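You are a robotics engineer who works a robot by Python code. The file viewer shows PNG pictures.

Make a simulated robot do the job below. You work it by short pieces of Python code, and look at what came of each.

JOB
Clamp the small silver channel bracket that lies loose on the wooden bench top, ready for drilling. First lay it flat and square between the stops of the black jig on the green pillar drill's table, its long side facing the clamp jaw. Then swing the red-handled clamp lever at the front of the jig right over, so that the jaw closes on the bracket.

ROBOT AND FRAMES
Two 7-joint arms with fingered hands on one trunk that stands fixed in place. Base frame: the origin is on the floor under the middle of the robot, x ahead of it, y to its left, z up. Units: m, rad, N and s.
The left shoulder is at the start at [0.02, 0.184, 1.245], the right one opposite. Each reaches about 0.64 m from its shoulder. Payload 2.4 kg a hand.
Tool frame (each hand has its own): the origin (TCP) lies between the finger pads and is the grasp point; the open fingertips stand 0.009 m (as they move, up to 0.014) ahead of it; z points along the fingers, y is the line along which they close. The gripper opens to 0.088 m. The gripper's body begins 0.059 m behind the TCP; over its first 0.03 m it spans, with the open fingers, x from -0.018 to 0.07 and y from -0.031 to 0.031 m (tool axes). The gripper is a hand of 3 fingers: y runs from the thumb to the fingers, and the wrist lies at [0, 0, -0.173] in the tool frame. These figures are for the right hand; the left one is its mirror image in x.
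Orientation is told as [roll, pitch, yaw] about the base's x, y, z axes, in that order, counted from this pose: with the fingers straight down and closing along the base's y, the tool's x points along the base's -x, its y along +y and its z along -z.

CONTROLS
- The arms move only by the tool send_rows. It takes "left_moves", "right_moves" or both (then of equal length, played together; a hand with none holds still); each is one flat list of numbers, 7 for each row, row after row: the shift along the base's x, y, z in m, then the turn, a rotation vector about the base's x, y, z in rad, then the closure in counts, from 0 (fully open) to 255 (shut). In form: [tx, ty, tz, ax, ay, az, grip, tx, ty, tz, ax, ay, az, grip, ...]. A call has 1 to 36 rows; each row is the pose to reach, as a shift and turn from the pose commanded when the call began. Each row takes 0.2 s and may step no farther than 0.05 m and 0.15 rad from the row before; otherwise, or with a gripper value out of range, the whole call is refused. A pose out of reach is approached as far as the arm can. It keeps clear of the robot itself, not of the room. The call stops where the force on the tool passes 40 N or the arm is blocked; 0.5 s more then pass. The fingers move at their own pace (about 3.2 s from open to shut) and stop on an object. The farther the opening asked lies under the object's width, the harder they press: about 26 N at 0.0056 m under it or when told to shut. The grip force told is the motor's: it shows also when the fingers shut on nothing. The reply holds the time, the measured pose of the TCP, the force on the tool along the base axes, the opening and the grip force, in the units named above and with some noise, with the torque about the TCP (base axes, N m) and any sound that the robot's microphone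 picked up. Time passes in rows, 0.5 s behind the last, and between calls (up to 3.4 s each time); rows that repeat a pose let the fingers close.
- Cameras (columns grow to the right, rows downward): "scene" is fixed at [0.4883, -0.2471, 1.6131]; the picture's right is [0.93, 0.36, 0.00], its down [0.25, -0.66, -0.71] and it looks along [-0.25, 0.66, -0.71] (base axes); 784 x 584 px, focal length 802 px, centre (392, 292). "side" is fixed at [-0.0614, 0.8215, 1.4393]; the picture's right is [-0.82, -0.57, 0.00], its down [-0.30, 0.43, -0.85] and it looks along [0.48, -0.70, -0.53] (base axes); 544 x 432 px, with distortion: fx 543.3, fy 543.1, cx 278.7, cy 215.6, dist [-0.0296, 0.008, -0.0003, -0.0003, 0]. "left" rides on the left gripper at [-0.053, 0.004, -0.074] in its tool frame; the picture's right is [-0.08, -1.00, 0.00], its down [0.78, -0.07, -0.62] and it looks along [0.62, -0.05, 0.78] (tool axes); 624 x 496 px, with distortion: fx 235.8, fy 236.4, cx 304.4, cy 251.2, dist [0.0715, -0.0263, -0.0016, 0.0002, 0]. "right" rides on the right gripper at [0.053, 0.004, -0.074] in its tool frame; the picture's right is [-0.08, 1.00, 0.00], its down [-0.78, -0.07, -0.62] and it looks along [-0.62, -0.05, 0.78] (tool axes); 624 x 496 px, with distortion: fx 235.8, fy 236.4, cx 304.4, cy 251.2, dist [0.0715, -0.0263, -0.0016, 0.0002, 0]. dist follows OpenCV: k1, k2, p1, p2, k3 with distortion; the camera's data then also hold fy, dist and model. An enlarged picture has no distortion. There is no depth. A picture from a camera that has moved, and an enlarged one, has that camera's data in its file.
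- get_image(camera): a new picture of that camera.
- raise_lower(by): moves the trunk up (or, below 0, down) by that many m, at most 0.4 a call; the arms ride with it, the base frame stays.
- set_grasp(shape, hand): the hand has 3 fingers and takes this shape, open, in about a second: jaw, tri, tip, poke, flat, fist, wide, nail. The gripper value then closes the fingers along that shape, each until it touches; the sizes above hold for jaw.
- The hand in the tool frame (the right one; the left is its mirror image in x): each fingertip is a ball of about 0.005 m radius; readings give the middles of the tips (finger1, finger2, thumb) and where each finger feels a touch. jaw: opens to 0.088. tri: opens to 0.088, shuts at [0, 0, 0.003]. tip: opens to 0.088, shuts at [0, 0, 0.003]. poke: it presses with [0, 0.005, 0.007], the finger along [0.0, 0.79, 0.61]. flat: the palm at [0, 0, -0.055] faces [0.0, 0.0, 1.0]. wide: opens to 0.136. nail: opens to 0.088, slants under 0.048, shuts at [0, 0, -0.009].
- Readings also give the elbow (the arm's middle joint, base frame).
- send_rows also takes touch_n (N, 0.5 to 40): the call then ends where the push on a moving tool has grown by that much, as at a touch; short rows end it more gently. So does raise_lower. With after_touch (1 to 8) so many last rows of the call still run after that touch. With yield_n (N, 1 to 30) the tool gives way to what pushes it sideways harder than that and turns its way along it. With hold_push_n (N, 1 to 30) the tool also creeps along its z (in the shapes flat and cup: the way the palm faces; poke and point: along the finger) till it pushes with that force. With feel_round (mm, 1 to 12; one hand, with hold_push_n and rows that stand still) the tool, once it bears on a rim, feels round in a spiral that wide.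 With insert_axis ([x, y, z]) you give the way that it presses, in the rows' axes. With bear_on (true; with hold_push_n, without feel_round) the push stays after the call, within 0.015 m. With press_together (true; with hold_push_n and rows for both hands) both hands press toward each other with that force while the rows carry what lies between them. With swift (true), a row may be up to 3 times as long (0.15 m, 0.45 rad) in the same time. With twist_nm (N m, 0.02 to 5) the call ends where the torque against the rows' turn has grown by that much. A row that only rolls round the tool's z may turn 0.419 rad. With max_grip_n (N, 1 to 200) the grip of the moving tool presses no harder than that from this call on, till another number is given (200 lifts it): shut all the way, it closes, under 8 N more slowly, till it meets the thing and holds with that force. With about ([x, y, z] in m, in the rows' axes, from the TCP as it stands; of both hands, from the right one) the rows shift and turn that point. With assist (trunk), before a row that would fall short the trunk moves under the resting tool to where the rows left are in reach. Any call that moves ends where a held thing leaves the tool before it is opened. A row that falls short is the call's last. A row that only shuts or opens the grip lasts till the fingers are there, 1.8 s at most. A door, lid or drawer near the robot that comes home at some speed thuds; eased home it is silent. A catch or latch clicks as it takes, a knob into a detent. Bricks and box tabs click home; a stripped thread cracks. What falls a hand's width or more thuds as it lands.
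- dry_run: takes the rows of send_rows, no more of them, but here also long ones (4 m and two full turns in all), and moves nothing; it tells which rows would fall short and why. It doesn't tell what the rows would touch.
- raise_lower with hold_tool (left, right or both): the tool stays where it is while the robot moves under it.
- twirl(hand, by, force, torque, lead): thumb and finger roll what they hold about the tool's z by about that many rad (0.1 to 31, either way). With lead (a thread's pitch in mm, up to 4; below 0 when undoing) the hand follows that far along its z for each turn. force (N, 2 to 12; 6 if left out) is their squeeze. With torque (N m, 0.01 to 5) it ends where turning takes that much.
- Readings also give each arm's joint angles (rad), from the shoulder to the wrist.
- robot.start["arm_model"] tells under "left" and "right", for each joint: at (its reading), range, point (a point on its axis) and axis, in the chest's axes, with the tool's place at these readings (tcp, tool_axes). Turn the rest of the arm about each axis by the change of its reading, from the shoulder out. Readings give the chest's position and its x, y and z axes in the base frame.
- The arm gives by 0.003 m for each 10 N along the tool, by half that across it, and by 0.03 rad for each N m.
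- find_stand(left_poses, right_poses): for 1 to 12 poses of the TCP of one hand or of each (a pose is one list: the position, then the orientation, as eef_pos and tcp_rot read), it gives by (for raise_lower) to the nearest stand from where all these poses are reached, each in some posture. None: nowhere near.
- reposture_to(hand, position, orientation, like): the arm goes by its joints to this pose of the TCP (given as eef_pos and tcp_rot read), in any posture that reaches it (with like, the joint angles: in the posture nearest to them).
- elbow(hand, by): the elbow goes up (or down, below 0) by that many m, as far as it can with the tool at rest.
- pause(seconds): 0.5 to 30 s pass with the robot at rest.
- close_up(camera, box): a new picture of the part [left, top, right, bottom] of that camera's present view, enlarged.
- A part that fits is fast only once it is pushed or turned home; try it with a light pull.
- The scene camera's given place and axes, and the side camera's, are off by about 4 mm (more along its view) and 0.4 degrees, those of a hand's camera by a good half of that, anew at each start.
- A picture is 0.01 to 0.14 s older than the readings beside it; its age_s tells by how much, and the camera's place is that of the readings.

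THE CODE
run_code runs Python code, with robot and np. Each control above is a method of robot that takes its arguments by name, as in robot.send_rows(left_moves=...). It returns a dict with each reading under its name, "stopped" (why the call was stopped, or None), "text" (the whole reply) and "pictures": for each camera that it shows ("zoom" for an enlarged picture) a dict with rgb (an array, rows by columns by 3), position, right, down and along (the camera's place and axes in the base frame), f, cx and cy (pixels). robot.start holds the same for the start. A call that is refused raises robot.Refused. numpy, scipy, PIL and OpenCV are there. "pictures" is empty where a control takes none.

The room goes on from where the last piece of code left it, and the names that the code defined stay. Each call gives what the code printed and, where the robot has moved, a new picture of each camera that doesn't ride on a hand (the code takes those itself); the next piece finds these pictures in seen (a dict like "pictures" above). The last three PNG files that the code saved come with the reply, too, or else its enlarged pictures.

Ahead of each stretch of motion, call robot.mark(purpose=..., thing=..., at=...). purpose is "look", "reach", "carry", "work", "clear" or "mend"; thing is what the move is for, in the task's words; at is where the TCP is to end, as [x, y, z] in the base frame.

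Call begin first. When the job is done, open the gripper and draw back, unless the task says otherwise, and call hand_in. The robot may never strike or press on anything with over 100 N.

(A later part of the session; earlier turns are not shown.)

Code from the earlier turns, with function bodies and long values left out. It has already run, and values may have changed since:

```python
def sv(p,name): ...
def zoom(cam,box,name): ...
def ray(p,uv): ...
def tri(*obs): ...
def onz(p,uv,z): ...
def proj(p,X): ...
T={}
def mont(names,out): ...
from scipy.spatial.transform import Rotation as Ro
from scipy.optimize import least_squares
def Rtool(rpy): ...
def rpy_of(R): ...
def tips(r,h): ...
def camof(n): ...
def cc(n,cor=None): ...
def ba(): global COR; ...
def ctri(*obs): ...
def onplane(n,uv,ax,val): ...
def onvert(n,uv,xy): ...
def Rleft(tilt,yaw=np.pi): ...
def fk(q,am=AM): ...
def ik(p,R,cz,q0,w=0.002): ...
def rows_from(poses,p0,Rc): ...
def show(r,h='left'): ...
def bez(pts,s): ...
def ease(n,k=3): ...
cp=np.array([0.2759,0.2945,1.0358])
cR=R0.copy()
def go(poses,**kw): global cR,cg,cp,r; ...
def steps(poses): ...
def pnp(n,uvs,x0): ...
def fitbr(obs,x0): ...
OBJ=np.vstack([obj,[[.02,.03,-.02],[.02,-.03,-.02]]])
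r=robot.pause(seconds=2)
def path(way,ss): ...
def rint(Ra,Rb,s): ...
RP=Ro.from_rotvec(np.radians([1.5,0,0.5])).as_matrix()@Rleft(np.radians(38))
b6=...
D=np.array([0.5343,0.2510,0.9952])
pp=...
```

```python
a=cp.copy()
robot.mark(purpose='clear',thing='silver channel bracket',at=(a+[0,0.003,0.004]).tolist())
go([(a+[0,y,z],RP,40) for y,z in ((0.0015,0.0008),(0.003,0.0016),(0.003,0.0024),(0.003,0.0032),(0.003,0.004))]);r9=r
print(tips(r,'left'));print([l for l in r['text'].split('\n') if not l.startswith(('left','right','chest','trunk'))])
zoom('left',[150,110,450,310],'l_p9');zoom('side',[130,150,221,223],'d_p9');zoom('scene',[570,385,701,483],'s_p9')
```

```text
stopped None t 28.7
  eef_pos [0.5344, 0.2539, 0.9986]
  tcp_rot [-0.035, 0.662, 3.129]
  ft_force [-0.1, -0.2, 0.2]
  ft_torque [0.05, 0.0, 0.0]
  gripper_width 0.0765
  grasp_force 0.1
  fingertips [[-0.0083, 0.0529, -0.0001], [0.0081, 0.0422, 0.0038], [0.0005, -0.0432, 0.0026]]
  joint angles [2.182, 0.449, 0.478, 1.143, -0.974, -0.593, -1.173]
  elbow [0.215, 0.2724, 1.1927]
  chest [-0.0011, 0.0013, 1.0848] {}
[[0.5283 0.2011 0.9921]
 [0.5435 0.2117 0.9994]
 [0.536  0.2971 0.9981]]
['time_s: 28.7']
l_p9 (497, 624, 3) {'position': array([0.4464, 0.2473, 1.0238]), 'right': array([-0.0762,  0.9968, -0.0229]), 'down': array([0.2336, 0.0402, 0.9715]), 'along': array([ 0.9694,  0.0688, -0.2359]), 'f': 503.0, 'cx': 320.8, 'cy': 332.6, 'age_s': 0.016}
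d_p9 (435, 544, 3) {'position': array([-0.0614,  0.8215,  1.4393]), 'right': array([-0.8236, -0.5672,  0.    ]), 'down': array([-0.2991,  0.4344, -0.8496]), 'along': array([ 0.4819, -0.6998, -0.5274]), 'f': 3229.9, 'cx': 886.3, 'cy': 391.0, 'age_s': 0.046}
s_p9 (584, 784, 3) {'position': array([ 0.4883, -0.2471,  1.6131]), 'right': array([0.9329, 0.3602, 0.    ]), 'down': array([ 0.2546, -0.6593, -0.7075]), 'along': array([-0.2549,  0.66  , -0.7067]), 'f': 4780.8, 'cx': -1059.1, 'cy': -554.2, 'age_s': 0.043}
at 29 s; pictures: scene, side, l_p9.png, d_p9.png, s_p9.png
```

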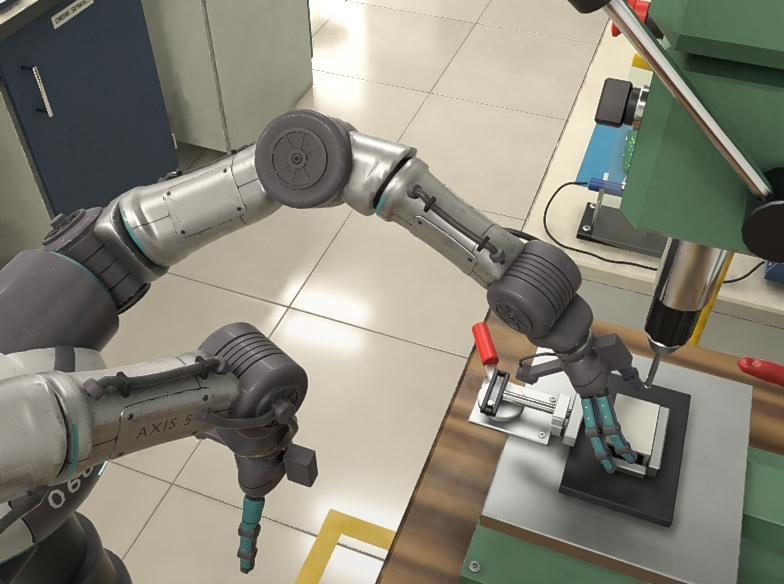

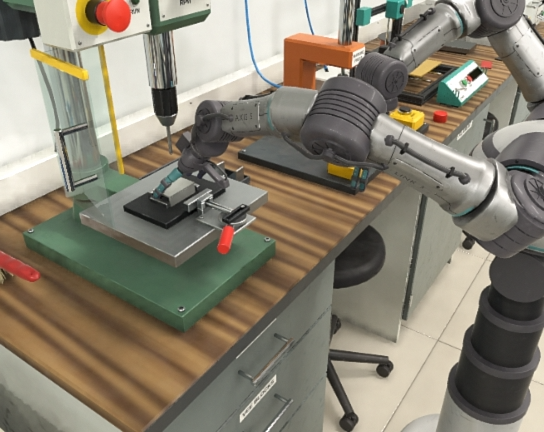

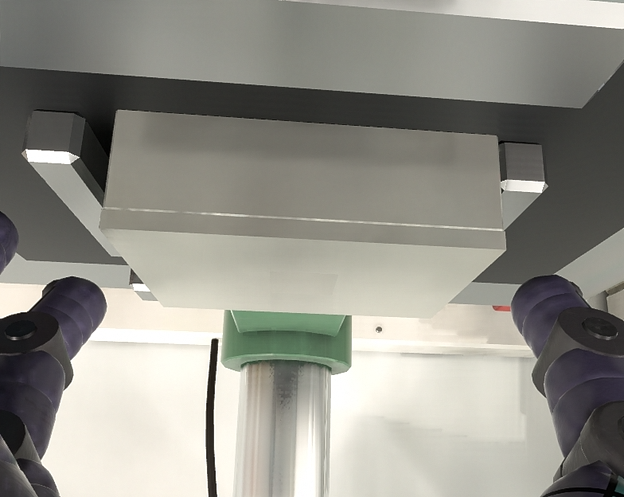

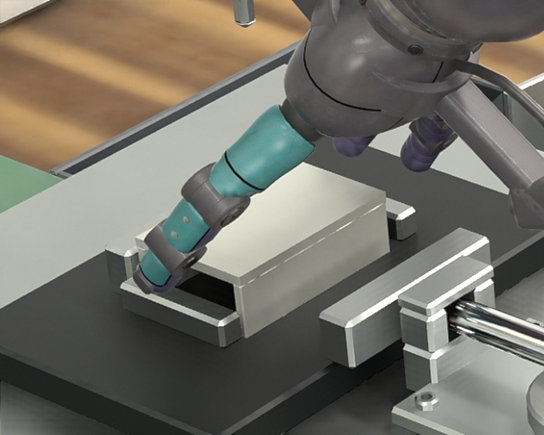

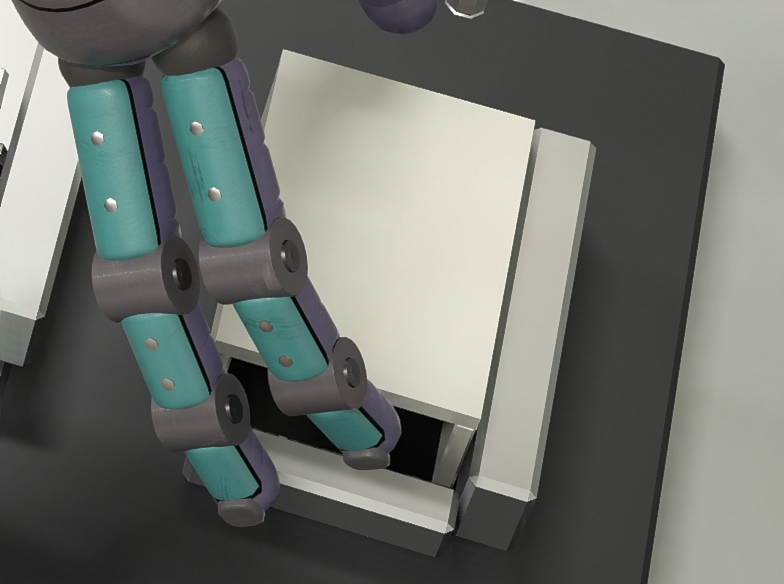

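```python
b9=fitbr([('s_p9',1,(283,49)),('s_p9',2,(535,120)),('s_p9',3,(480,418)),('d_p9',1,(239,279)),('d_p9',0,(384,191)),('d_p9',5,(245,338)),('d_p9',4,(390,252))],[.535,.25,0.995])
print(Ro.from_rotvec(b9[3:]).apply(OBJ)+b9[:3])
rim=[('s_cl',uv) for uv in [(176,340),(185,308),(215,283),(275,274),(330,291),(360,320),(364,385),(330,415),(285,425),(250,423)]]+[('d_cl',uv) for uv in [(235,198),(243,216),(320,237),(360,229),(385,211),(393,195),(250,176)]]
def res(x): return [np.linalg.norm(onplane(n,uv,2,x[2])[:2]-x[:2])-x[3] for n,uv in rim]
s=least_squares(res,[.42,.25,.978,.025],x_scale=.01);print(s.x,(s.fun*1000).round(1))
C=s.x[:2]
for k in ['pin','handle end','handle in']:
    v=T[k][:2]-C;print(k,T[k],np.linalg.norm(v),np.degrees(np.arctan2(v[1],v[0])))
print('handle sides',onplane('d_cl',(230,372),2,0.9795),onplane('d_cl',(297,378),2,0.9795),onplane('s_cl',(150,62),2,0.9795),onplane('s_cl',(213,42),2,0.9795))
def Rlev(phi,tilt=0):  # phi: handle angle; camera side points outward
    return Ro.from_rotvec([0,0,phi-np.pi]).as_matrix()@Rleft(tilt)
q=np.array(r['left_joint angles'])
for phi in (120,150,180,210,240,250):
    ph=np.radians(phi);p=np.r_[C+0.075*np.array([np.cos(ph),np.sin(ph)]),0.98]
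    q,e,pt=ik(p,Rlev(ph),1.084,q);print(phi,p,q.round(2),round(e,4),pt[3])
```

```text
fit [ 0.5396  0.2522  0.9947 -0.0025 -0.0057 -0.0018] [-0.1 -0.3 -0.1] 0.39
[[0.5196 0.2222 0.9947]
 [0.5197 0.2822 0.9945]
 [0.5597 0.2821 0.9947]
 [0.5596 0.2221 0.9949]
 [0.5197 0.2222 0.9747]
 [0.5198 0.2822 0.9745]
 [0.5598 0.2821 0.9747]
 [0.5597 0.2221 0.9749]]
[0.4148 0.2501 0.9773 0.0229] [ 0.   0.3 -0.  -0.6 -0.1  0.1  0.2 -0.2 -0.5  0.2  0.5  0.1 -0.3  0.3 -0.1  0.2 -0. ]
pin [0.4077 0.2321 0.9892] 0.019366160787580973 -111.34885646369867
handle end [0.3681 0.3317 0.9793] 0.09398126720128507 119.75214621912203
handle in [0.3925 0.2891 0.9799] 0.04495788578732469 119.7285608723783
handle sides [0.3758 0.3357 0.9795] [0.3593 0.3277 0.9795] [0.3615 0.3253 0.9795] [0.3747 0.3376 0.9795]
120 [0.3773 0.315  0.98  ] [ 2.37  0.78  0.51  1.4  -0.95 -1.3  -2.39] 0.0 [0.1611 0.3436 1.1968]
150 [0.3498 0.2876 0.98  ] [ 2.54  0.74  0.37  1.64 -0.9  -1.19 -1.75] 0.0 [0.1442 0.3392 1.2203]
180 [0.3398 0.2501 0.98  ] [ 2.6   0.59  0.29  1.76 -0.77 -1.06 -1.17] 0.0 [0.1466 0.3113 1.2448]
210 [0.3498 0.2126 0.98  ] [ 2.57  0.39  0.26  1.74 -0.57 -0.98 -0.68] 0.0 [0.1625 0.2693 1.2587]
240 [0.3773 0.1851 0.98  ] [ 2.48  0.21  0.23  1.56 -0.37 -0.99 -0.25] 0.0 [0.1843 0.229  1.2546]
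250 [0.3891 0.1796 0.98  ] [ 2.44  0.16  0.21  1.48 -0.31 -1.01 -0.12] 0.0 [0.1922 0.2178 1.2492]
at 29 s; pictures: none, as the robot has not moved
```

```python
RAD=0.073;PH0=np.radians(119.75)
def lev(ph,z=0.9825): return np.r_[C+[0.0,0.0006]+RAD*np.array([np.cos(ph),np.sin(ph)]),z]
L0=lev(PH0)
ss=ease(22,3)
pp=path([cp,[0.519,0.254,1.018],[0.475,0.260,1.034],[0.42,0.288,1.036],L0+[0.006,-0.004,0.04],L0+[0,0,0.02],L0],ss)
def sm(s,a,b):
    u=np.clip((s-a)/(b-a),0,1);return u*u*(3-2*u)
poses=[(p,rint(RP,Rlev(PH0),sm(s,0.10,0.86)),round(40+100*np.clip((s-0.13)/0.6,0,1))) for p,s in zip(pp,ss)]
print(steps(poses))
print(np.array([np.r_[p,p-0.173*R[:,2],g] for p,R,g in poses]))
arc=[(lev(ph),Rlev(ph),255) for ph in np.radians(np.arange(135,256,15))]
d=robot.dry_run(left_moves=rows_from(poses+arc,cp,cR))['text'];print(d)
if d.startswith('every') and steps(poses)[1]<0.15:
    robot.mark(purpose='reach',thing='red-handled clamp lever',at=L0.tolist())
    go(poses);r10=r;print(tips(r,'left'))
    zoom('left',[150,60,450,310],'l_p10');zoom('side',[180,185,271,258],'d_p10');zoom('scene',[440,300,571,398],'s_p10')
```

```text
(np.float64(0.012670301194499856), 0.12437073987619546)
[[  0.5325   0.254    1.0031   0.426    0.2495   1.1393  40.    ]
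 [  0.5286   0.254    1.0086   0.4221   0.2495   1.1448  40.    ]
 [  0.5221   0.254    1.0156   0.4156   0.2495   1.1519  40.    ]
 [  0.5134   0.2542   1.0213   0.4076   0.2502   1.1581  42.    ]
 [  0.5033   0.2551   1.0264   0.4      0.2531   1.1652  50.    ]
 [  0.4923   0.2567   1.0305   0.3935   0.2577   1.1725  59.    ]
 [  0.4813   0.2587   1.0332   0.3889   0.2632   1.1794  67.    ]
 [  0.4709   0.261    1.0343   0.3867   0.2689   1.1852  76.    ]
 [  0.4607   0.2648   1.0349   0.3861   0.2755   1.1906  85.    ]
 [  0.4505   0.2698   1.0353   0.3868   0.2825   1.1957  93.    ]
 [  0.4405   0.2756   1.0357   0.3883   0.2889   1.2001 102.    ]
 [  0.4307   0.2816   1.0359   0.3899   0.2943   1.2036 110.    ]
 [  0.421    0.2874   1.036    0.3913   0.2982   1.2061 119.    ]
 [  0.411    0.2933   1.0351   0.3911   0.3015   1.2067 127.    ]
 [  0.4005   0.2998   1.0322   0.3889   0.3051   1.2047 136.    ]
 [  0.3912   0.3057   1.0279   0.3858   0.3084   1.2008 140.    ]
 [  0.3847   0.31     1.0227   0.3833   0.3107   1.1957 140.    ]
 [  0.3804   0.3128   1.0135   0.3804   0.3128   1.1865 140.    ]
 [  0.3785   0.3141   1.0017   0.3785   0.3141   1.1747 140.    ]
 [  0.3785   0.3141   0.9922   0.3785   0.3141   1.1652 140.    ]
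 [  0.3785   0.3141   0.9858   0.3785   0.3141   1.1588 140.    ]
 [  0.3785   0.3141   0.9825   0.3785   0.3141   1.1555 140.    ]]
every row is in reach
left fingertips at the last pose, as now bent (base frame): [[0.444, 0.158, 0.982], [0.438, 0.176, 0.978], [0.354, 0.191, 0.98]]
stopped None t 33.6
  eef_pos [0.3787, 0.3133, 0.981]
  tcp_rot [0.001, 0.0, 2.092]
  ft_force [-0.7, -0.7, -0.5]
  ft_torque [0.0, -0.02, 0.03]
  gripper_width 0.0386
  grasp_force 0.0
  fingertips [[-0.0084, 0.0251, 0.0031], [0.0086, 0.0252, 0.0039], [0.0005, -0.0251, 0.0035]]
  joint angles [2.353, 0.792, 0.55, 1.389, -0.969, -1.321, -2.379]
  elbow [0.1588, 0.3454, 1.1951]
  chest [-0.0011, 0.0012, 1.085] {}
[[0.3527 0.3081 0.9779]
 [0.3611 0.2933 0.9771]
 [0.4007 0.3254 0.9775]]
l_p10 (497, 624, 3) {'position': array([0.3481, 0.3585, 1.0556]), 'right': array([ 0.822 ,  0.5695, -0.0007]), 'down': array([ 0.4467, -0.644 ,  0.6209]), 'along': array([ 0.3532, -0.5107, -0.7838]), 'f': 483.3, 'cx': 320.5, 'cy': 376.7, 'age_s': 0.046}
d_p10 (435, 544, 3) {'position': array([-0.0614,  0.8215,  1.4393]), 'right': array([-0.8236, -0.5672,  0.    ]), 'down': array([-0.2991,  0.4344, -0.8496]), 'along': array([ 0.4819, -0.6998, -0.5274]), 'f': 3237.3, 'cx': 589.1, 'cy': 182.2, 'age_s': 0.043}
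s_p10 (584, 784, 3) {'position': array([ 0.4883, -0.2471,  1.6131]), 'right': array([0.9329, 0.3602, 0.    ]), 'down': array([ 0.2546, -0.6593, -0.7075]), 'along': array([-0.2549,  0.66  , -0.7067]), 'f': 4780.8, 'cx': -284.4, 'cy': -47.7, 'age_s': 0.04}
at 34 s; pictures: scene, side, l_p10.png, d_p10.png, s_p10.png
```

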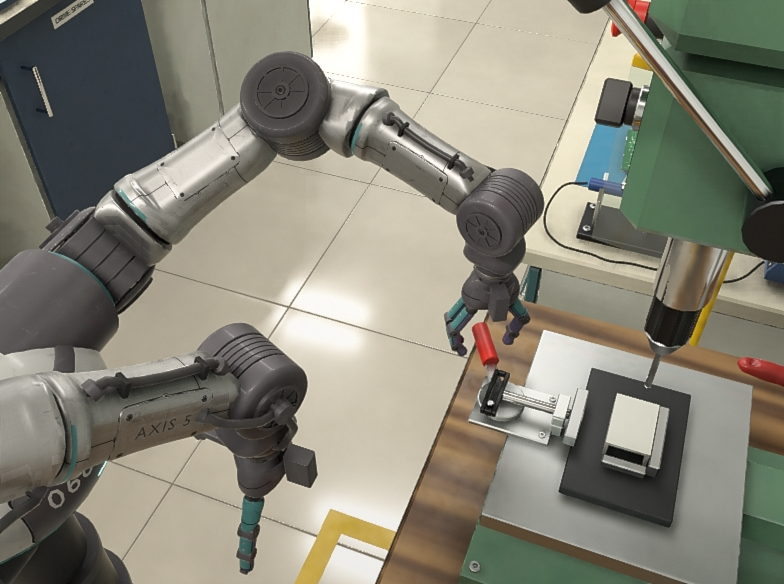

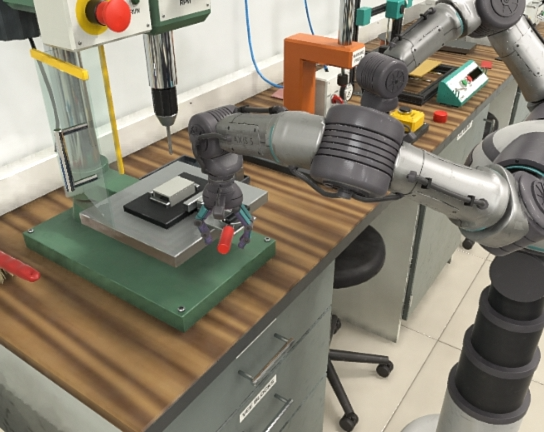

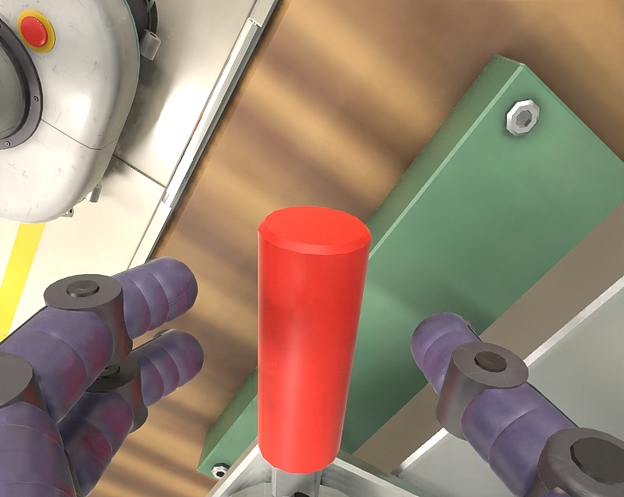

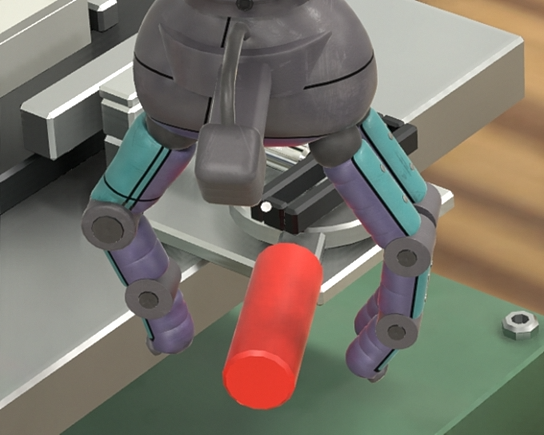

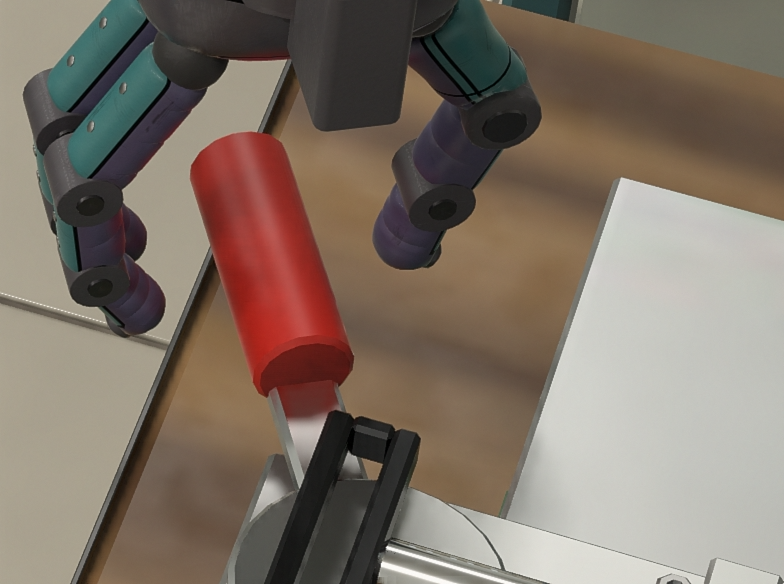

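```python
PH1=np.radians(222)
robot.mark(purpose='work',thing='red-handled clamp lever',at=lev(np.radians(238)).tolist())
go([(L0,Rlev(PH0),255)],max_grip_n=18)
if r['left_gripper_width']>0.008:
    poses=[(lev(PH0+(PH1-PH0)*s),Rlev(PH0+(PH1-PH0)*s),255) for s in ease(28,2)]
    print(steps(poses))
    go(poses,touch_n=15);r11=r
    print([l for l in r['text'].split('\n') if not l.startswith(('left','right','chest','trunk'))])
zoom('left',[130,130,470,420],'l_p11');zoom('side',[130,150,270,262],'d_p11');zoom('scene',[440,350,690,520],'s_p11')
```

```text
stopped None t 35.8
  eef_pos [0.3786, 0.3131, 0.9807]
  tcp_rot [0.001, 0.0, 2.092]
  ft_force [1.8, 0.7, -0.2]
  ft_torque [0.0, -0.03, -0.01]
  gripper_width 0.0113
  grasp_force 18.6
  fingertips [[-0.0077, 0.0108, 0.0039], [0.0088, 0.0108, 0.0027], [-0.0006, -0.0115, 0.0031]]
  joint angles [2.354, 0.792, 0.548, 1.393, -0.969, -1.319, -2.377]
  elbow [0.1588, 0.3454, 1.1951]
  chest [-0.0009, 0.0013, 1.085] {'left_touch': [[-0.0081, 0.009, 0.0039], [0.0077, 0.0091, 0.0037], [0.0001, -0.0082, 0.0025]]}
(np.float64(0.0049337475710183), 0.06759845303652337)
stopped None t 41.7
  eef_pos [0.3596, 0.2006, 0.9814]
  tcp_rot [-0.003, -0.003, -2.41]
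  ft_force [0.0, 0.8, -4.1]
  ft_torque [0.01, 0.02, 0.02]
  gripper_width 0.0107
  grasp_force 17.8
  fingertips [[-0.0082, 0.0111, 0.003], [0.0088, 0.0108, 0.0027], [-0.0006, -0.0115, 0.0031]]
  joint angles [2.505, 0.408, 0.36, 1.665, -0.63, -1.037, -0.408]
  elbow [0.1707, 0.2695, 1.251]
  chest [-0.0011, 0.0012, 1.0845] {'left_touch': [[-0.0074, 0.0083, 0.0032], [0.0079, 0.0076, 0.0028], [0.0004, -0.008, 0.0028]]}
['time_s: 41.7']
l_p11 (497, 624, 3) {'position': array([0.3245, 0.1622, 1.0552]), 'right': array([-0.7293,  0.6842, -0.0003]), 'down': array([0.538 , 0.5738, 0.6174]), 'along': array([ 0.4226,  0.4502, -0.7866]), 'f': 413.9, 'cx': 319.1, 'cy': 208.2, 'age_s': 0.041}
d_p11 (435, 544, 3) {'position': array([-0.0614,  0.8215,  1.4393]), 'right': array([-0.8236, -0.5672,  0.    ]), 'down': array([-0.2991,  0.4344, -0.8496]), 'along': array([ 0.4819, -0.6998, -0.5274]), 'f': 2105.4, 'cx': 577.4, 'cy': 254.8, 'age_s': 0.038}
s_p11 (584, 784, 3) {'position': array([ 0.4883, -0.2471,  1.6131]), 'right': array([0.9329, 0.3602, 0.    ]), 'down': array([ 0.2546, -0.6593, -0.7075]), 'along': array([-0.2549,  0.66  , -0.7067]), 'f': 2515.9, 'cx': -150.5, 'cy': -156.4, 'age_s': 0.034}
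at 42 s; pictures: scene, side, l_p11.png, d_p11.png, s_p11.png
```

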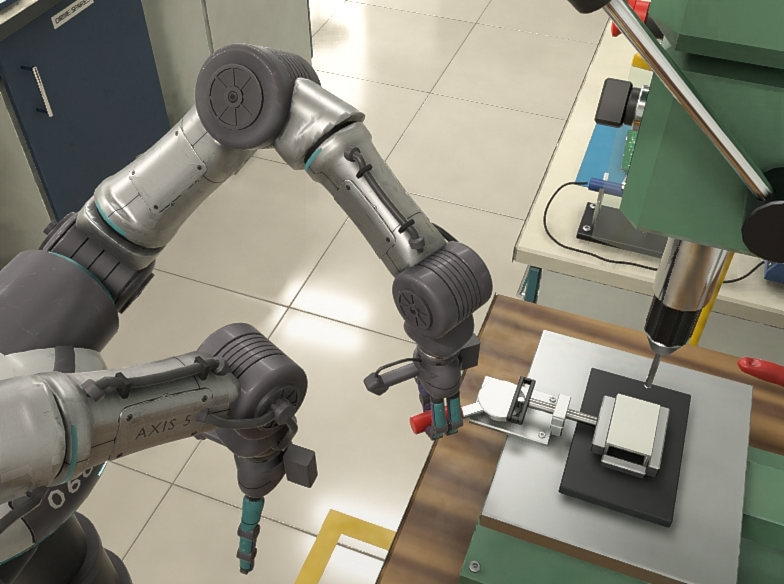

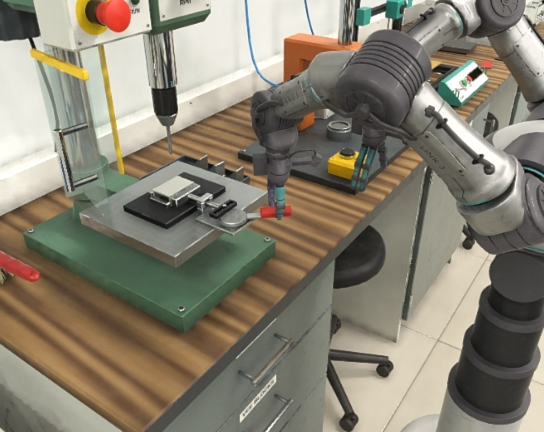

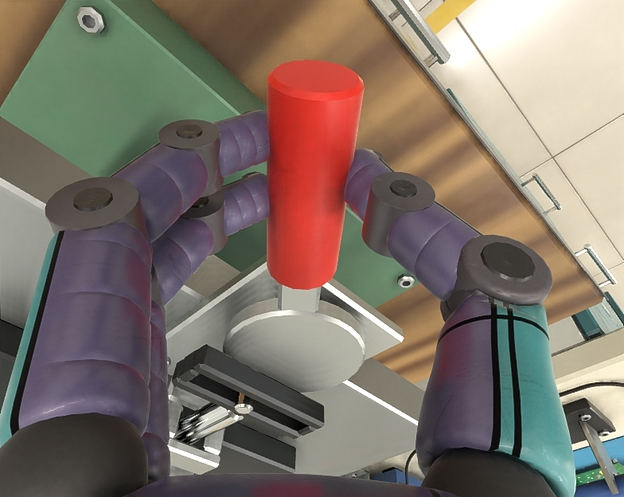

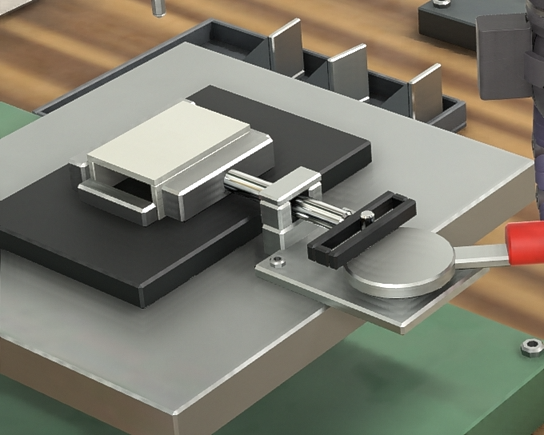

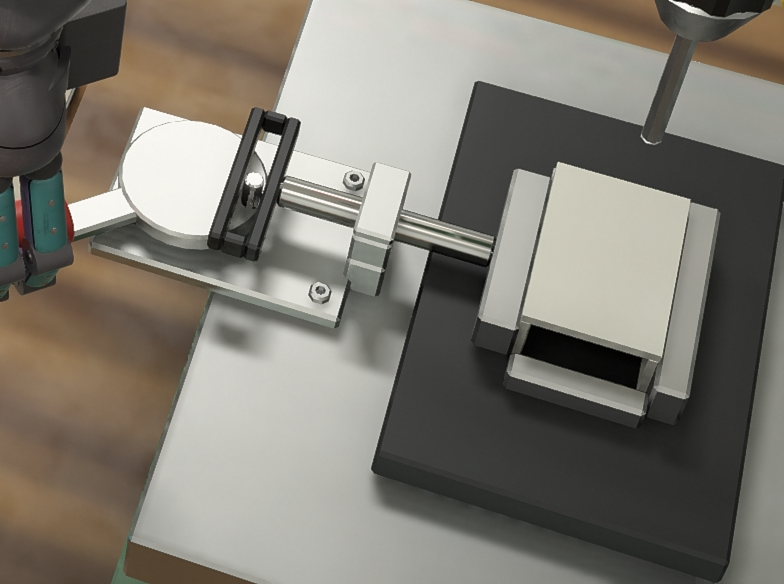

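```python
pin=ctri(('s_p11',(253,179)),('d_p11',(367,214)));v=pin[0][:2]-C;print(pin,np.linalg.norm(v),np.degrees(np.arctan2(v[1],v[0])))
robot.mark(purpose='work',thing='red-handled clamp lever',at=lev(np.radians(240)).tolist())
poses=[(lev(ph,0.9822),Rlev(ph),255) for ph in np.radians(np.arange(223.5,252.1,1.5))]
go(poses,touch_n=8);r12=r
def levstate(r):
    v=np.array(r['left_eef_pos'][:2])-C;ph=np.arctan2(v[1],v[0])%(2*np.pi);F=np.array(r['left_ft_force'])
    print('angle',np.degrees(ph),'rad',np.linalg.norm(v),'Ft',F[:2]@[-np.sin(ph),np.cos(ph)],'Fr',F[:2]@[np.cos(ph),np.sin(ph)]);return ph
levstate(r)
print([l for l in r['text'].split('\n') if not l.startswith(('left','right','chest','trunk'))])
zoom('left',[130,130,470,420],'l_p12');zoom('side',[130,150,270,262],'d_p12');zoom('scene',[440,350,690,520],'s_p12')
```

```text
(array([0.4339, 0.2466, 0.9895]), [0.0002, 0.0002]) 0.01942053199197528 -10.419310082322907
stopped stopped in row 17 (left hand): the force on the tool changed by as much as was asked; the commanded pose now lies on the row's line, as far along as the tool got t 45.5
  eef_pos [0.3787, 0.1859, 0.9805]
  tcp_rot [-0.011, 0.0, -2.032]
  ft_force [-3.3, 2.3, -0.4]
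  ft_torque [0.06, 0.05, -0.09]
  gripper_width 0.0109
  grasp_force 18.1
  fingertips [[-0.0085, 0.0093, 0.0022], [0.0078, 0.0094, 0.0029], [0.0011, -0.0127, 0.0028]]
  joint angles [2.44, 0.297, 0.346, 1.534, -0.522, -1.052, -0.089]
  elbow [0.1895, 0.2474, 1.2479]
  chest [-0.0015, 0.0013, 1.0847] {'left_touch': [[-0.0068, 0.0074, 0.0027], [0.008, 0.0062, 0.0029], [0.0001, -0.0102, 0.0026]]}
angle 240.66780782353618 rad 0.07362909815711284 Ft -4.00362717925555 Fr -0.38854782141487376
['time_s: 45.5', "stopped in row 17 (left hand): the force on the tool changed by as much as was asked; the commanded pose now lies on the row's line, as far along as the tool got"]
l_p12 (497, 624, 3) {'position': array([0.3609, 0.1361, 1.0541]), 'right': array([-0.9296,  0.3685,  0.01  ]), 'down': array([0.2943, 0.7257, 0.6218]), 'along': array([ 0.2219,  0.581 , -0.7831]), 'f': 413.9, 'cx': 319.1, 'cy': 208.2, 'age_s': 0.015}
d_p12 (435, 544, 3) {'position': array([-0.0614,  0.8215,  1.4393]), 'right': array([-0.8236, -0.5672,  0.    ]), 'down': array([-0.2991,  0.4344, -0.8496]), 'along': array([ 0.4819, -0.6998, -0.5274]), 'f': 2105.4, 'cx': 577.4, 'cy': 254.8, 'age_s': 0.045}
s_p12 (584, 784, 3) {'position': array([ 0.4883, -0.2471,  1.6131]), 'right': array([0.9329, 0.3602, 0.    ]), 'down': array([ 0.2546, -0.6593, -0.7075]), 'along': array([-0.2549,  0.66  , -0.7067]), 'f': 2515.9, 'cx': -150.5, 'cy': -156.4, 'age_s': 0.042}
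at 45 s; pictures: scene, side, l_p12.png, d_p12.png, s_p12.png
```

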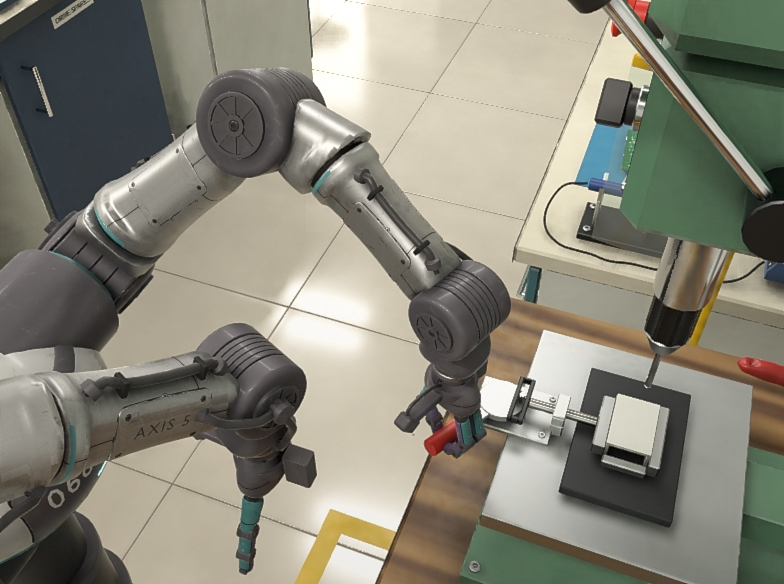

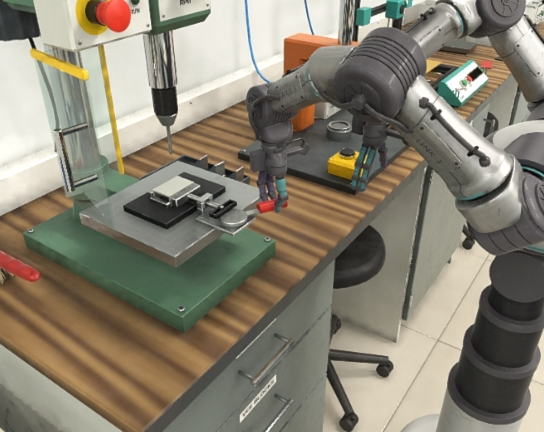

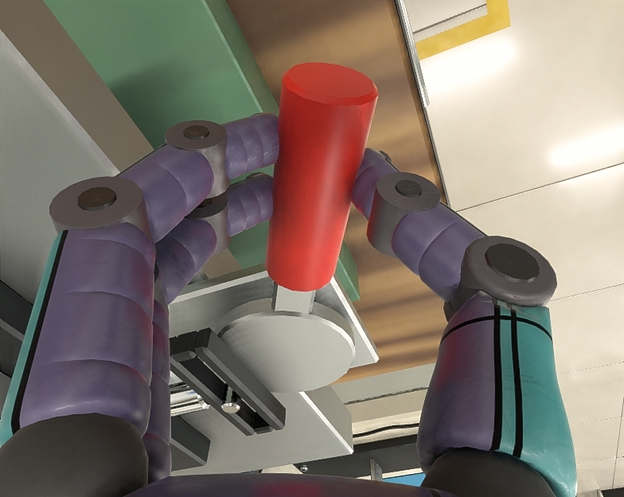

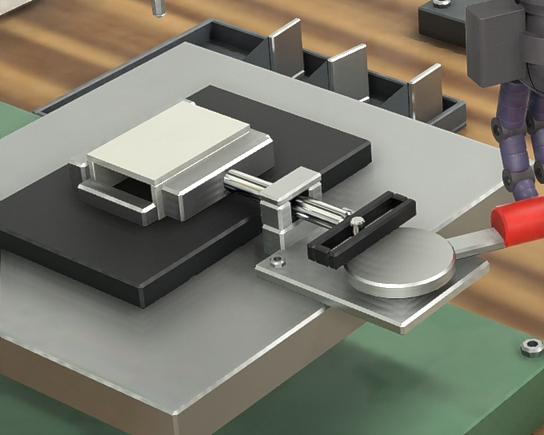

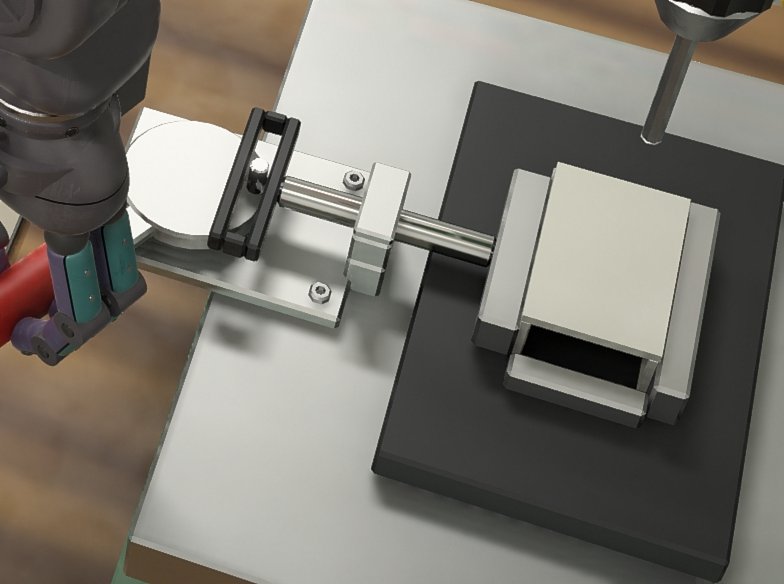

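```python
pin=ctri(('s_p12',(260,165)),('d_p12',(357,220)));v=pin[0][:2]-C;print(pin,np.linalg.norm(v),np.degrees(np.arctan2(v[1],v[0])))
for n,uv in [('d_p12',(497,233)),('l_p12',(330,84))]:
    v=onplane(n,uv,2,0.9797)[:2]-C;print(n,np.linalg.norm(v),np.degrees(np.arctan2(v[1],v[0]))%360)
```

```text
(array([0.4344, 0.2526, 0.9894]), [0.0001, 0.0001]) 0.019836242359187805 7.275300131940302
d_p12 0.042516119568046816 234.50346568325926
l_p12 0.0925157595469255 240.8701690258045
at 45 s; pictures: none, as the robot has not moved
```

```python
a=cp.copy();Ra=cR.copy();E=a+[-0.06,0.03,0.10]
robot.mark(purpose='clear',thing='red-handled clamp lever',at=E.tolist())
poses=[(a,Ra,140)]+[(bez([a,a+[0,0,0.06],E],s),Ra,round(140*(1-s))) for s in ease(10,3)]
go(poses)
print([l for l in r['text'].split('\n') if not l.startswith(('left','right','chest','trunk'))])
zoom('side',[130,140,290,268],'d_p13');zoom('scene',[410,340,690,540],'s_p13');zoom('scene',[570,385,701,483],'s_p13b')
```

```text
stopped None t 49.2
  eef_pos [0.3206, 0.2167, 1.0793]
  tcp_rot [-0.008, 0.0, -2.029]
  ft_force [-0.4, -0.6, -0.7]
  ft_torque [-0.01, -0.01, 0.01]
  gripper_width 0.0855
  grasp_force 0.0
  fingertips [[-0.0084, 0.0477, 0.0029], [0.0083, 0.0483, 0.0045], [0.0003, -0.0482, 0.0027]]
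  joint angles [2.841, 0.414, 0.293, 1.681, -0.49, -1.309, -0.134]
  elbow [0.1072, 0.2766, 1.2855]
  chest [-0.0012, 0.0011, 1.0847] {}
['time_s: 49.2']
d_p13 (435, 544, 3) {'position': array([-0.0614,  0.8215,  1.4393]), 'right': array([-0.8236, -0.5672,  0.    ]), 'down': array([-0.2991,  0.4344, -0.8496]), 'along': array([ 0.4819, -0.6998, -0.5274]), 'f': 1842.4, 'cx': 505.4, 'cy': 256.9, 'age_s': 0.042}
s_p13 (584, 784, 3) {'position': array([ 0.4883, -0.2471,  1.6131]), 'right': array([0.9329, 0.3602, 0.    ]), 'down': array([ 0.2546, -0.6593, -0.7075]), 'along': array([-0.2549,  0.66  , -0.7067]), 'f': 2246.3, 'cx': -50.4, 'cy': -122.4, 'age_s': 0.039}
s_p13b (584, 784, 3) {'position': array([ 0.4883, -0.2471,  1.6131]), 'right': array([0.9329, 0.3602, 0.    ]), 'down': array([ 0.2546, -0.6593, -0.7075]), 'along': array([-0.2549,  0.66  , -0.7067]), 'f': 4780.8, 'cx': -1059.1, 'cy': -554.2, 'age_s': 0.039}
at 49 s; pictures: scene, side, d_p13.png, s_p13.png, s_p13b.png
```

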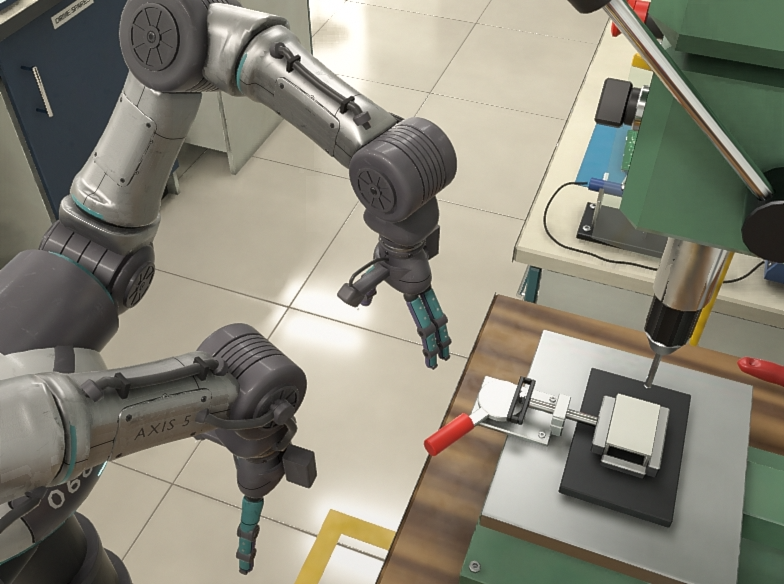

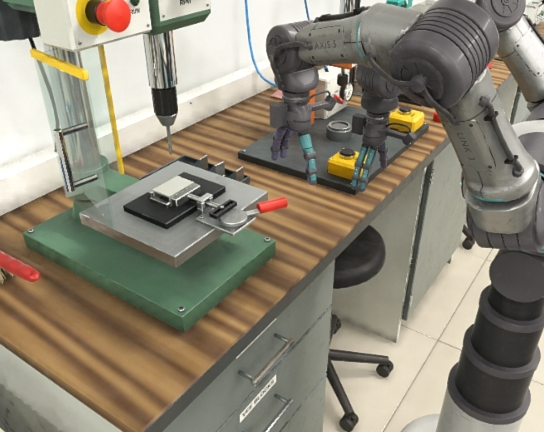

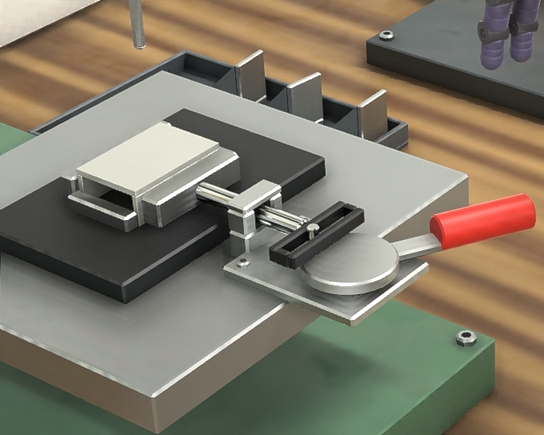

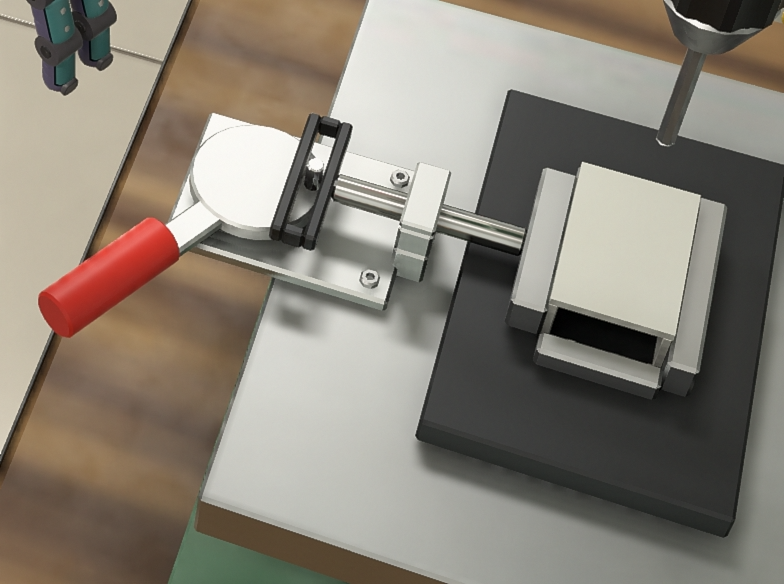

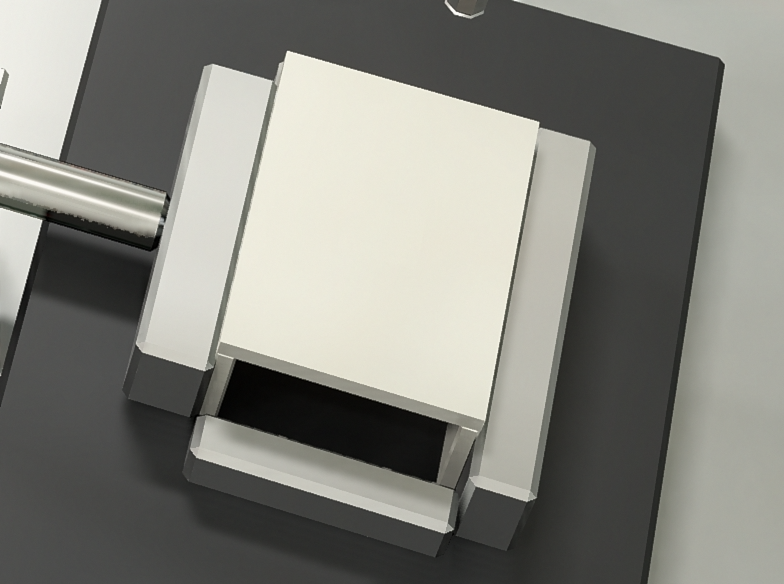

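```python
b=fitbr([('s_p13b',1,(288,51)),('s_p13b',2,(539,122)),('s_p13b',3,(485,420)),('s_p13b',0,(219,342)),('d_p13',2,(76,167)),('d_p13',1,(134,192)),('d_p13',0,(218,143)),('d_p13',3,(163,121))],[.54,.25,0.995])
for o in [(('s_p13',(316,165)),('d_p13',(313,227))),(('s_p13',(56,314)),('d_p13',(530,212)))]:
    X,e=ctri(*o);v=X[:2]-C;print(X,e,np.degrees(np.arctan2(v[1],v[0]))%360)
```

```text
fit [ 0.5402  0.2519  0.9948 -0.0009 -0.0164 -0.0132] [-0.  -0.9 -0.8] 0.73
[0.4344 0.2525 0.9891] [0.0, 0.0] 7.134632333998913
[0.3673 0.1688 0.979 ] [0.0007, 0.0007] 239.73451769074455
at 49 s; pictures: none, as the robot has not moved
```

Request:
hand_in()

```text
Handed in.
```

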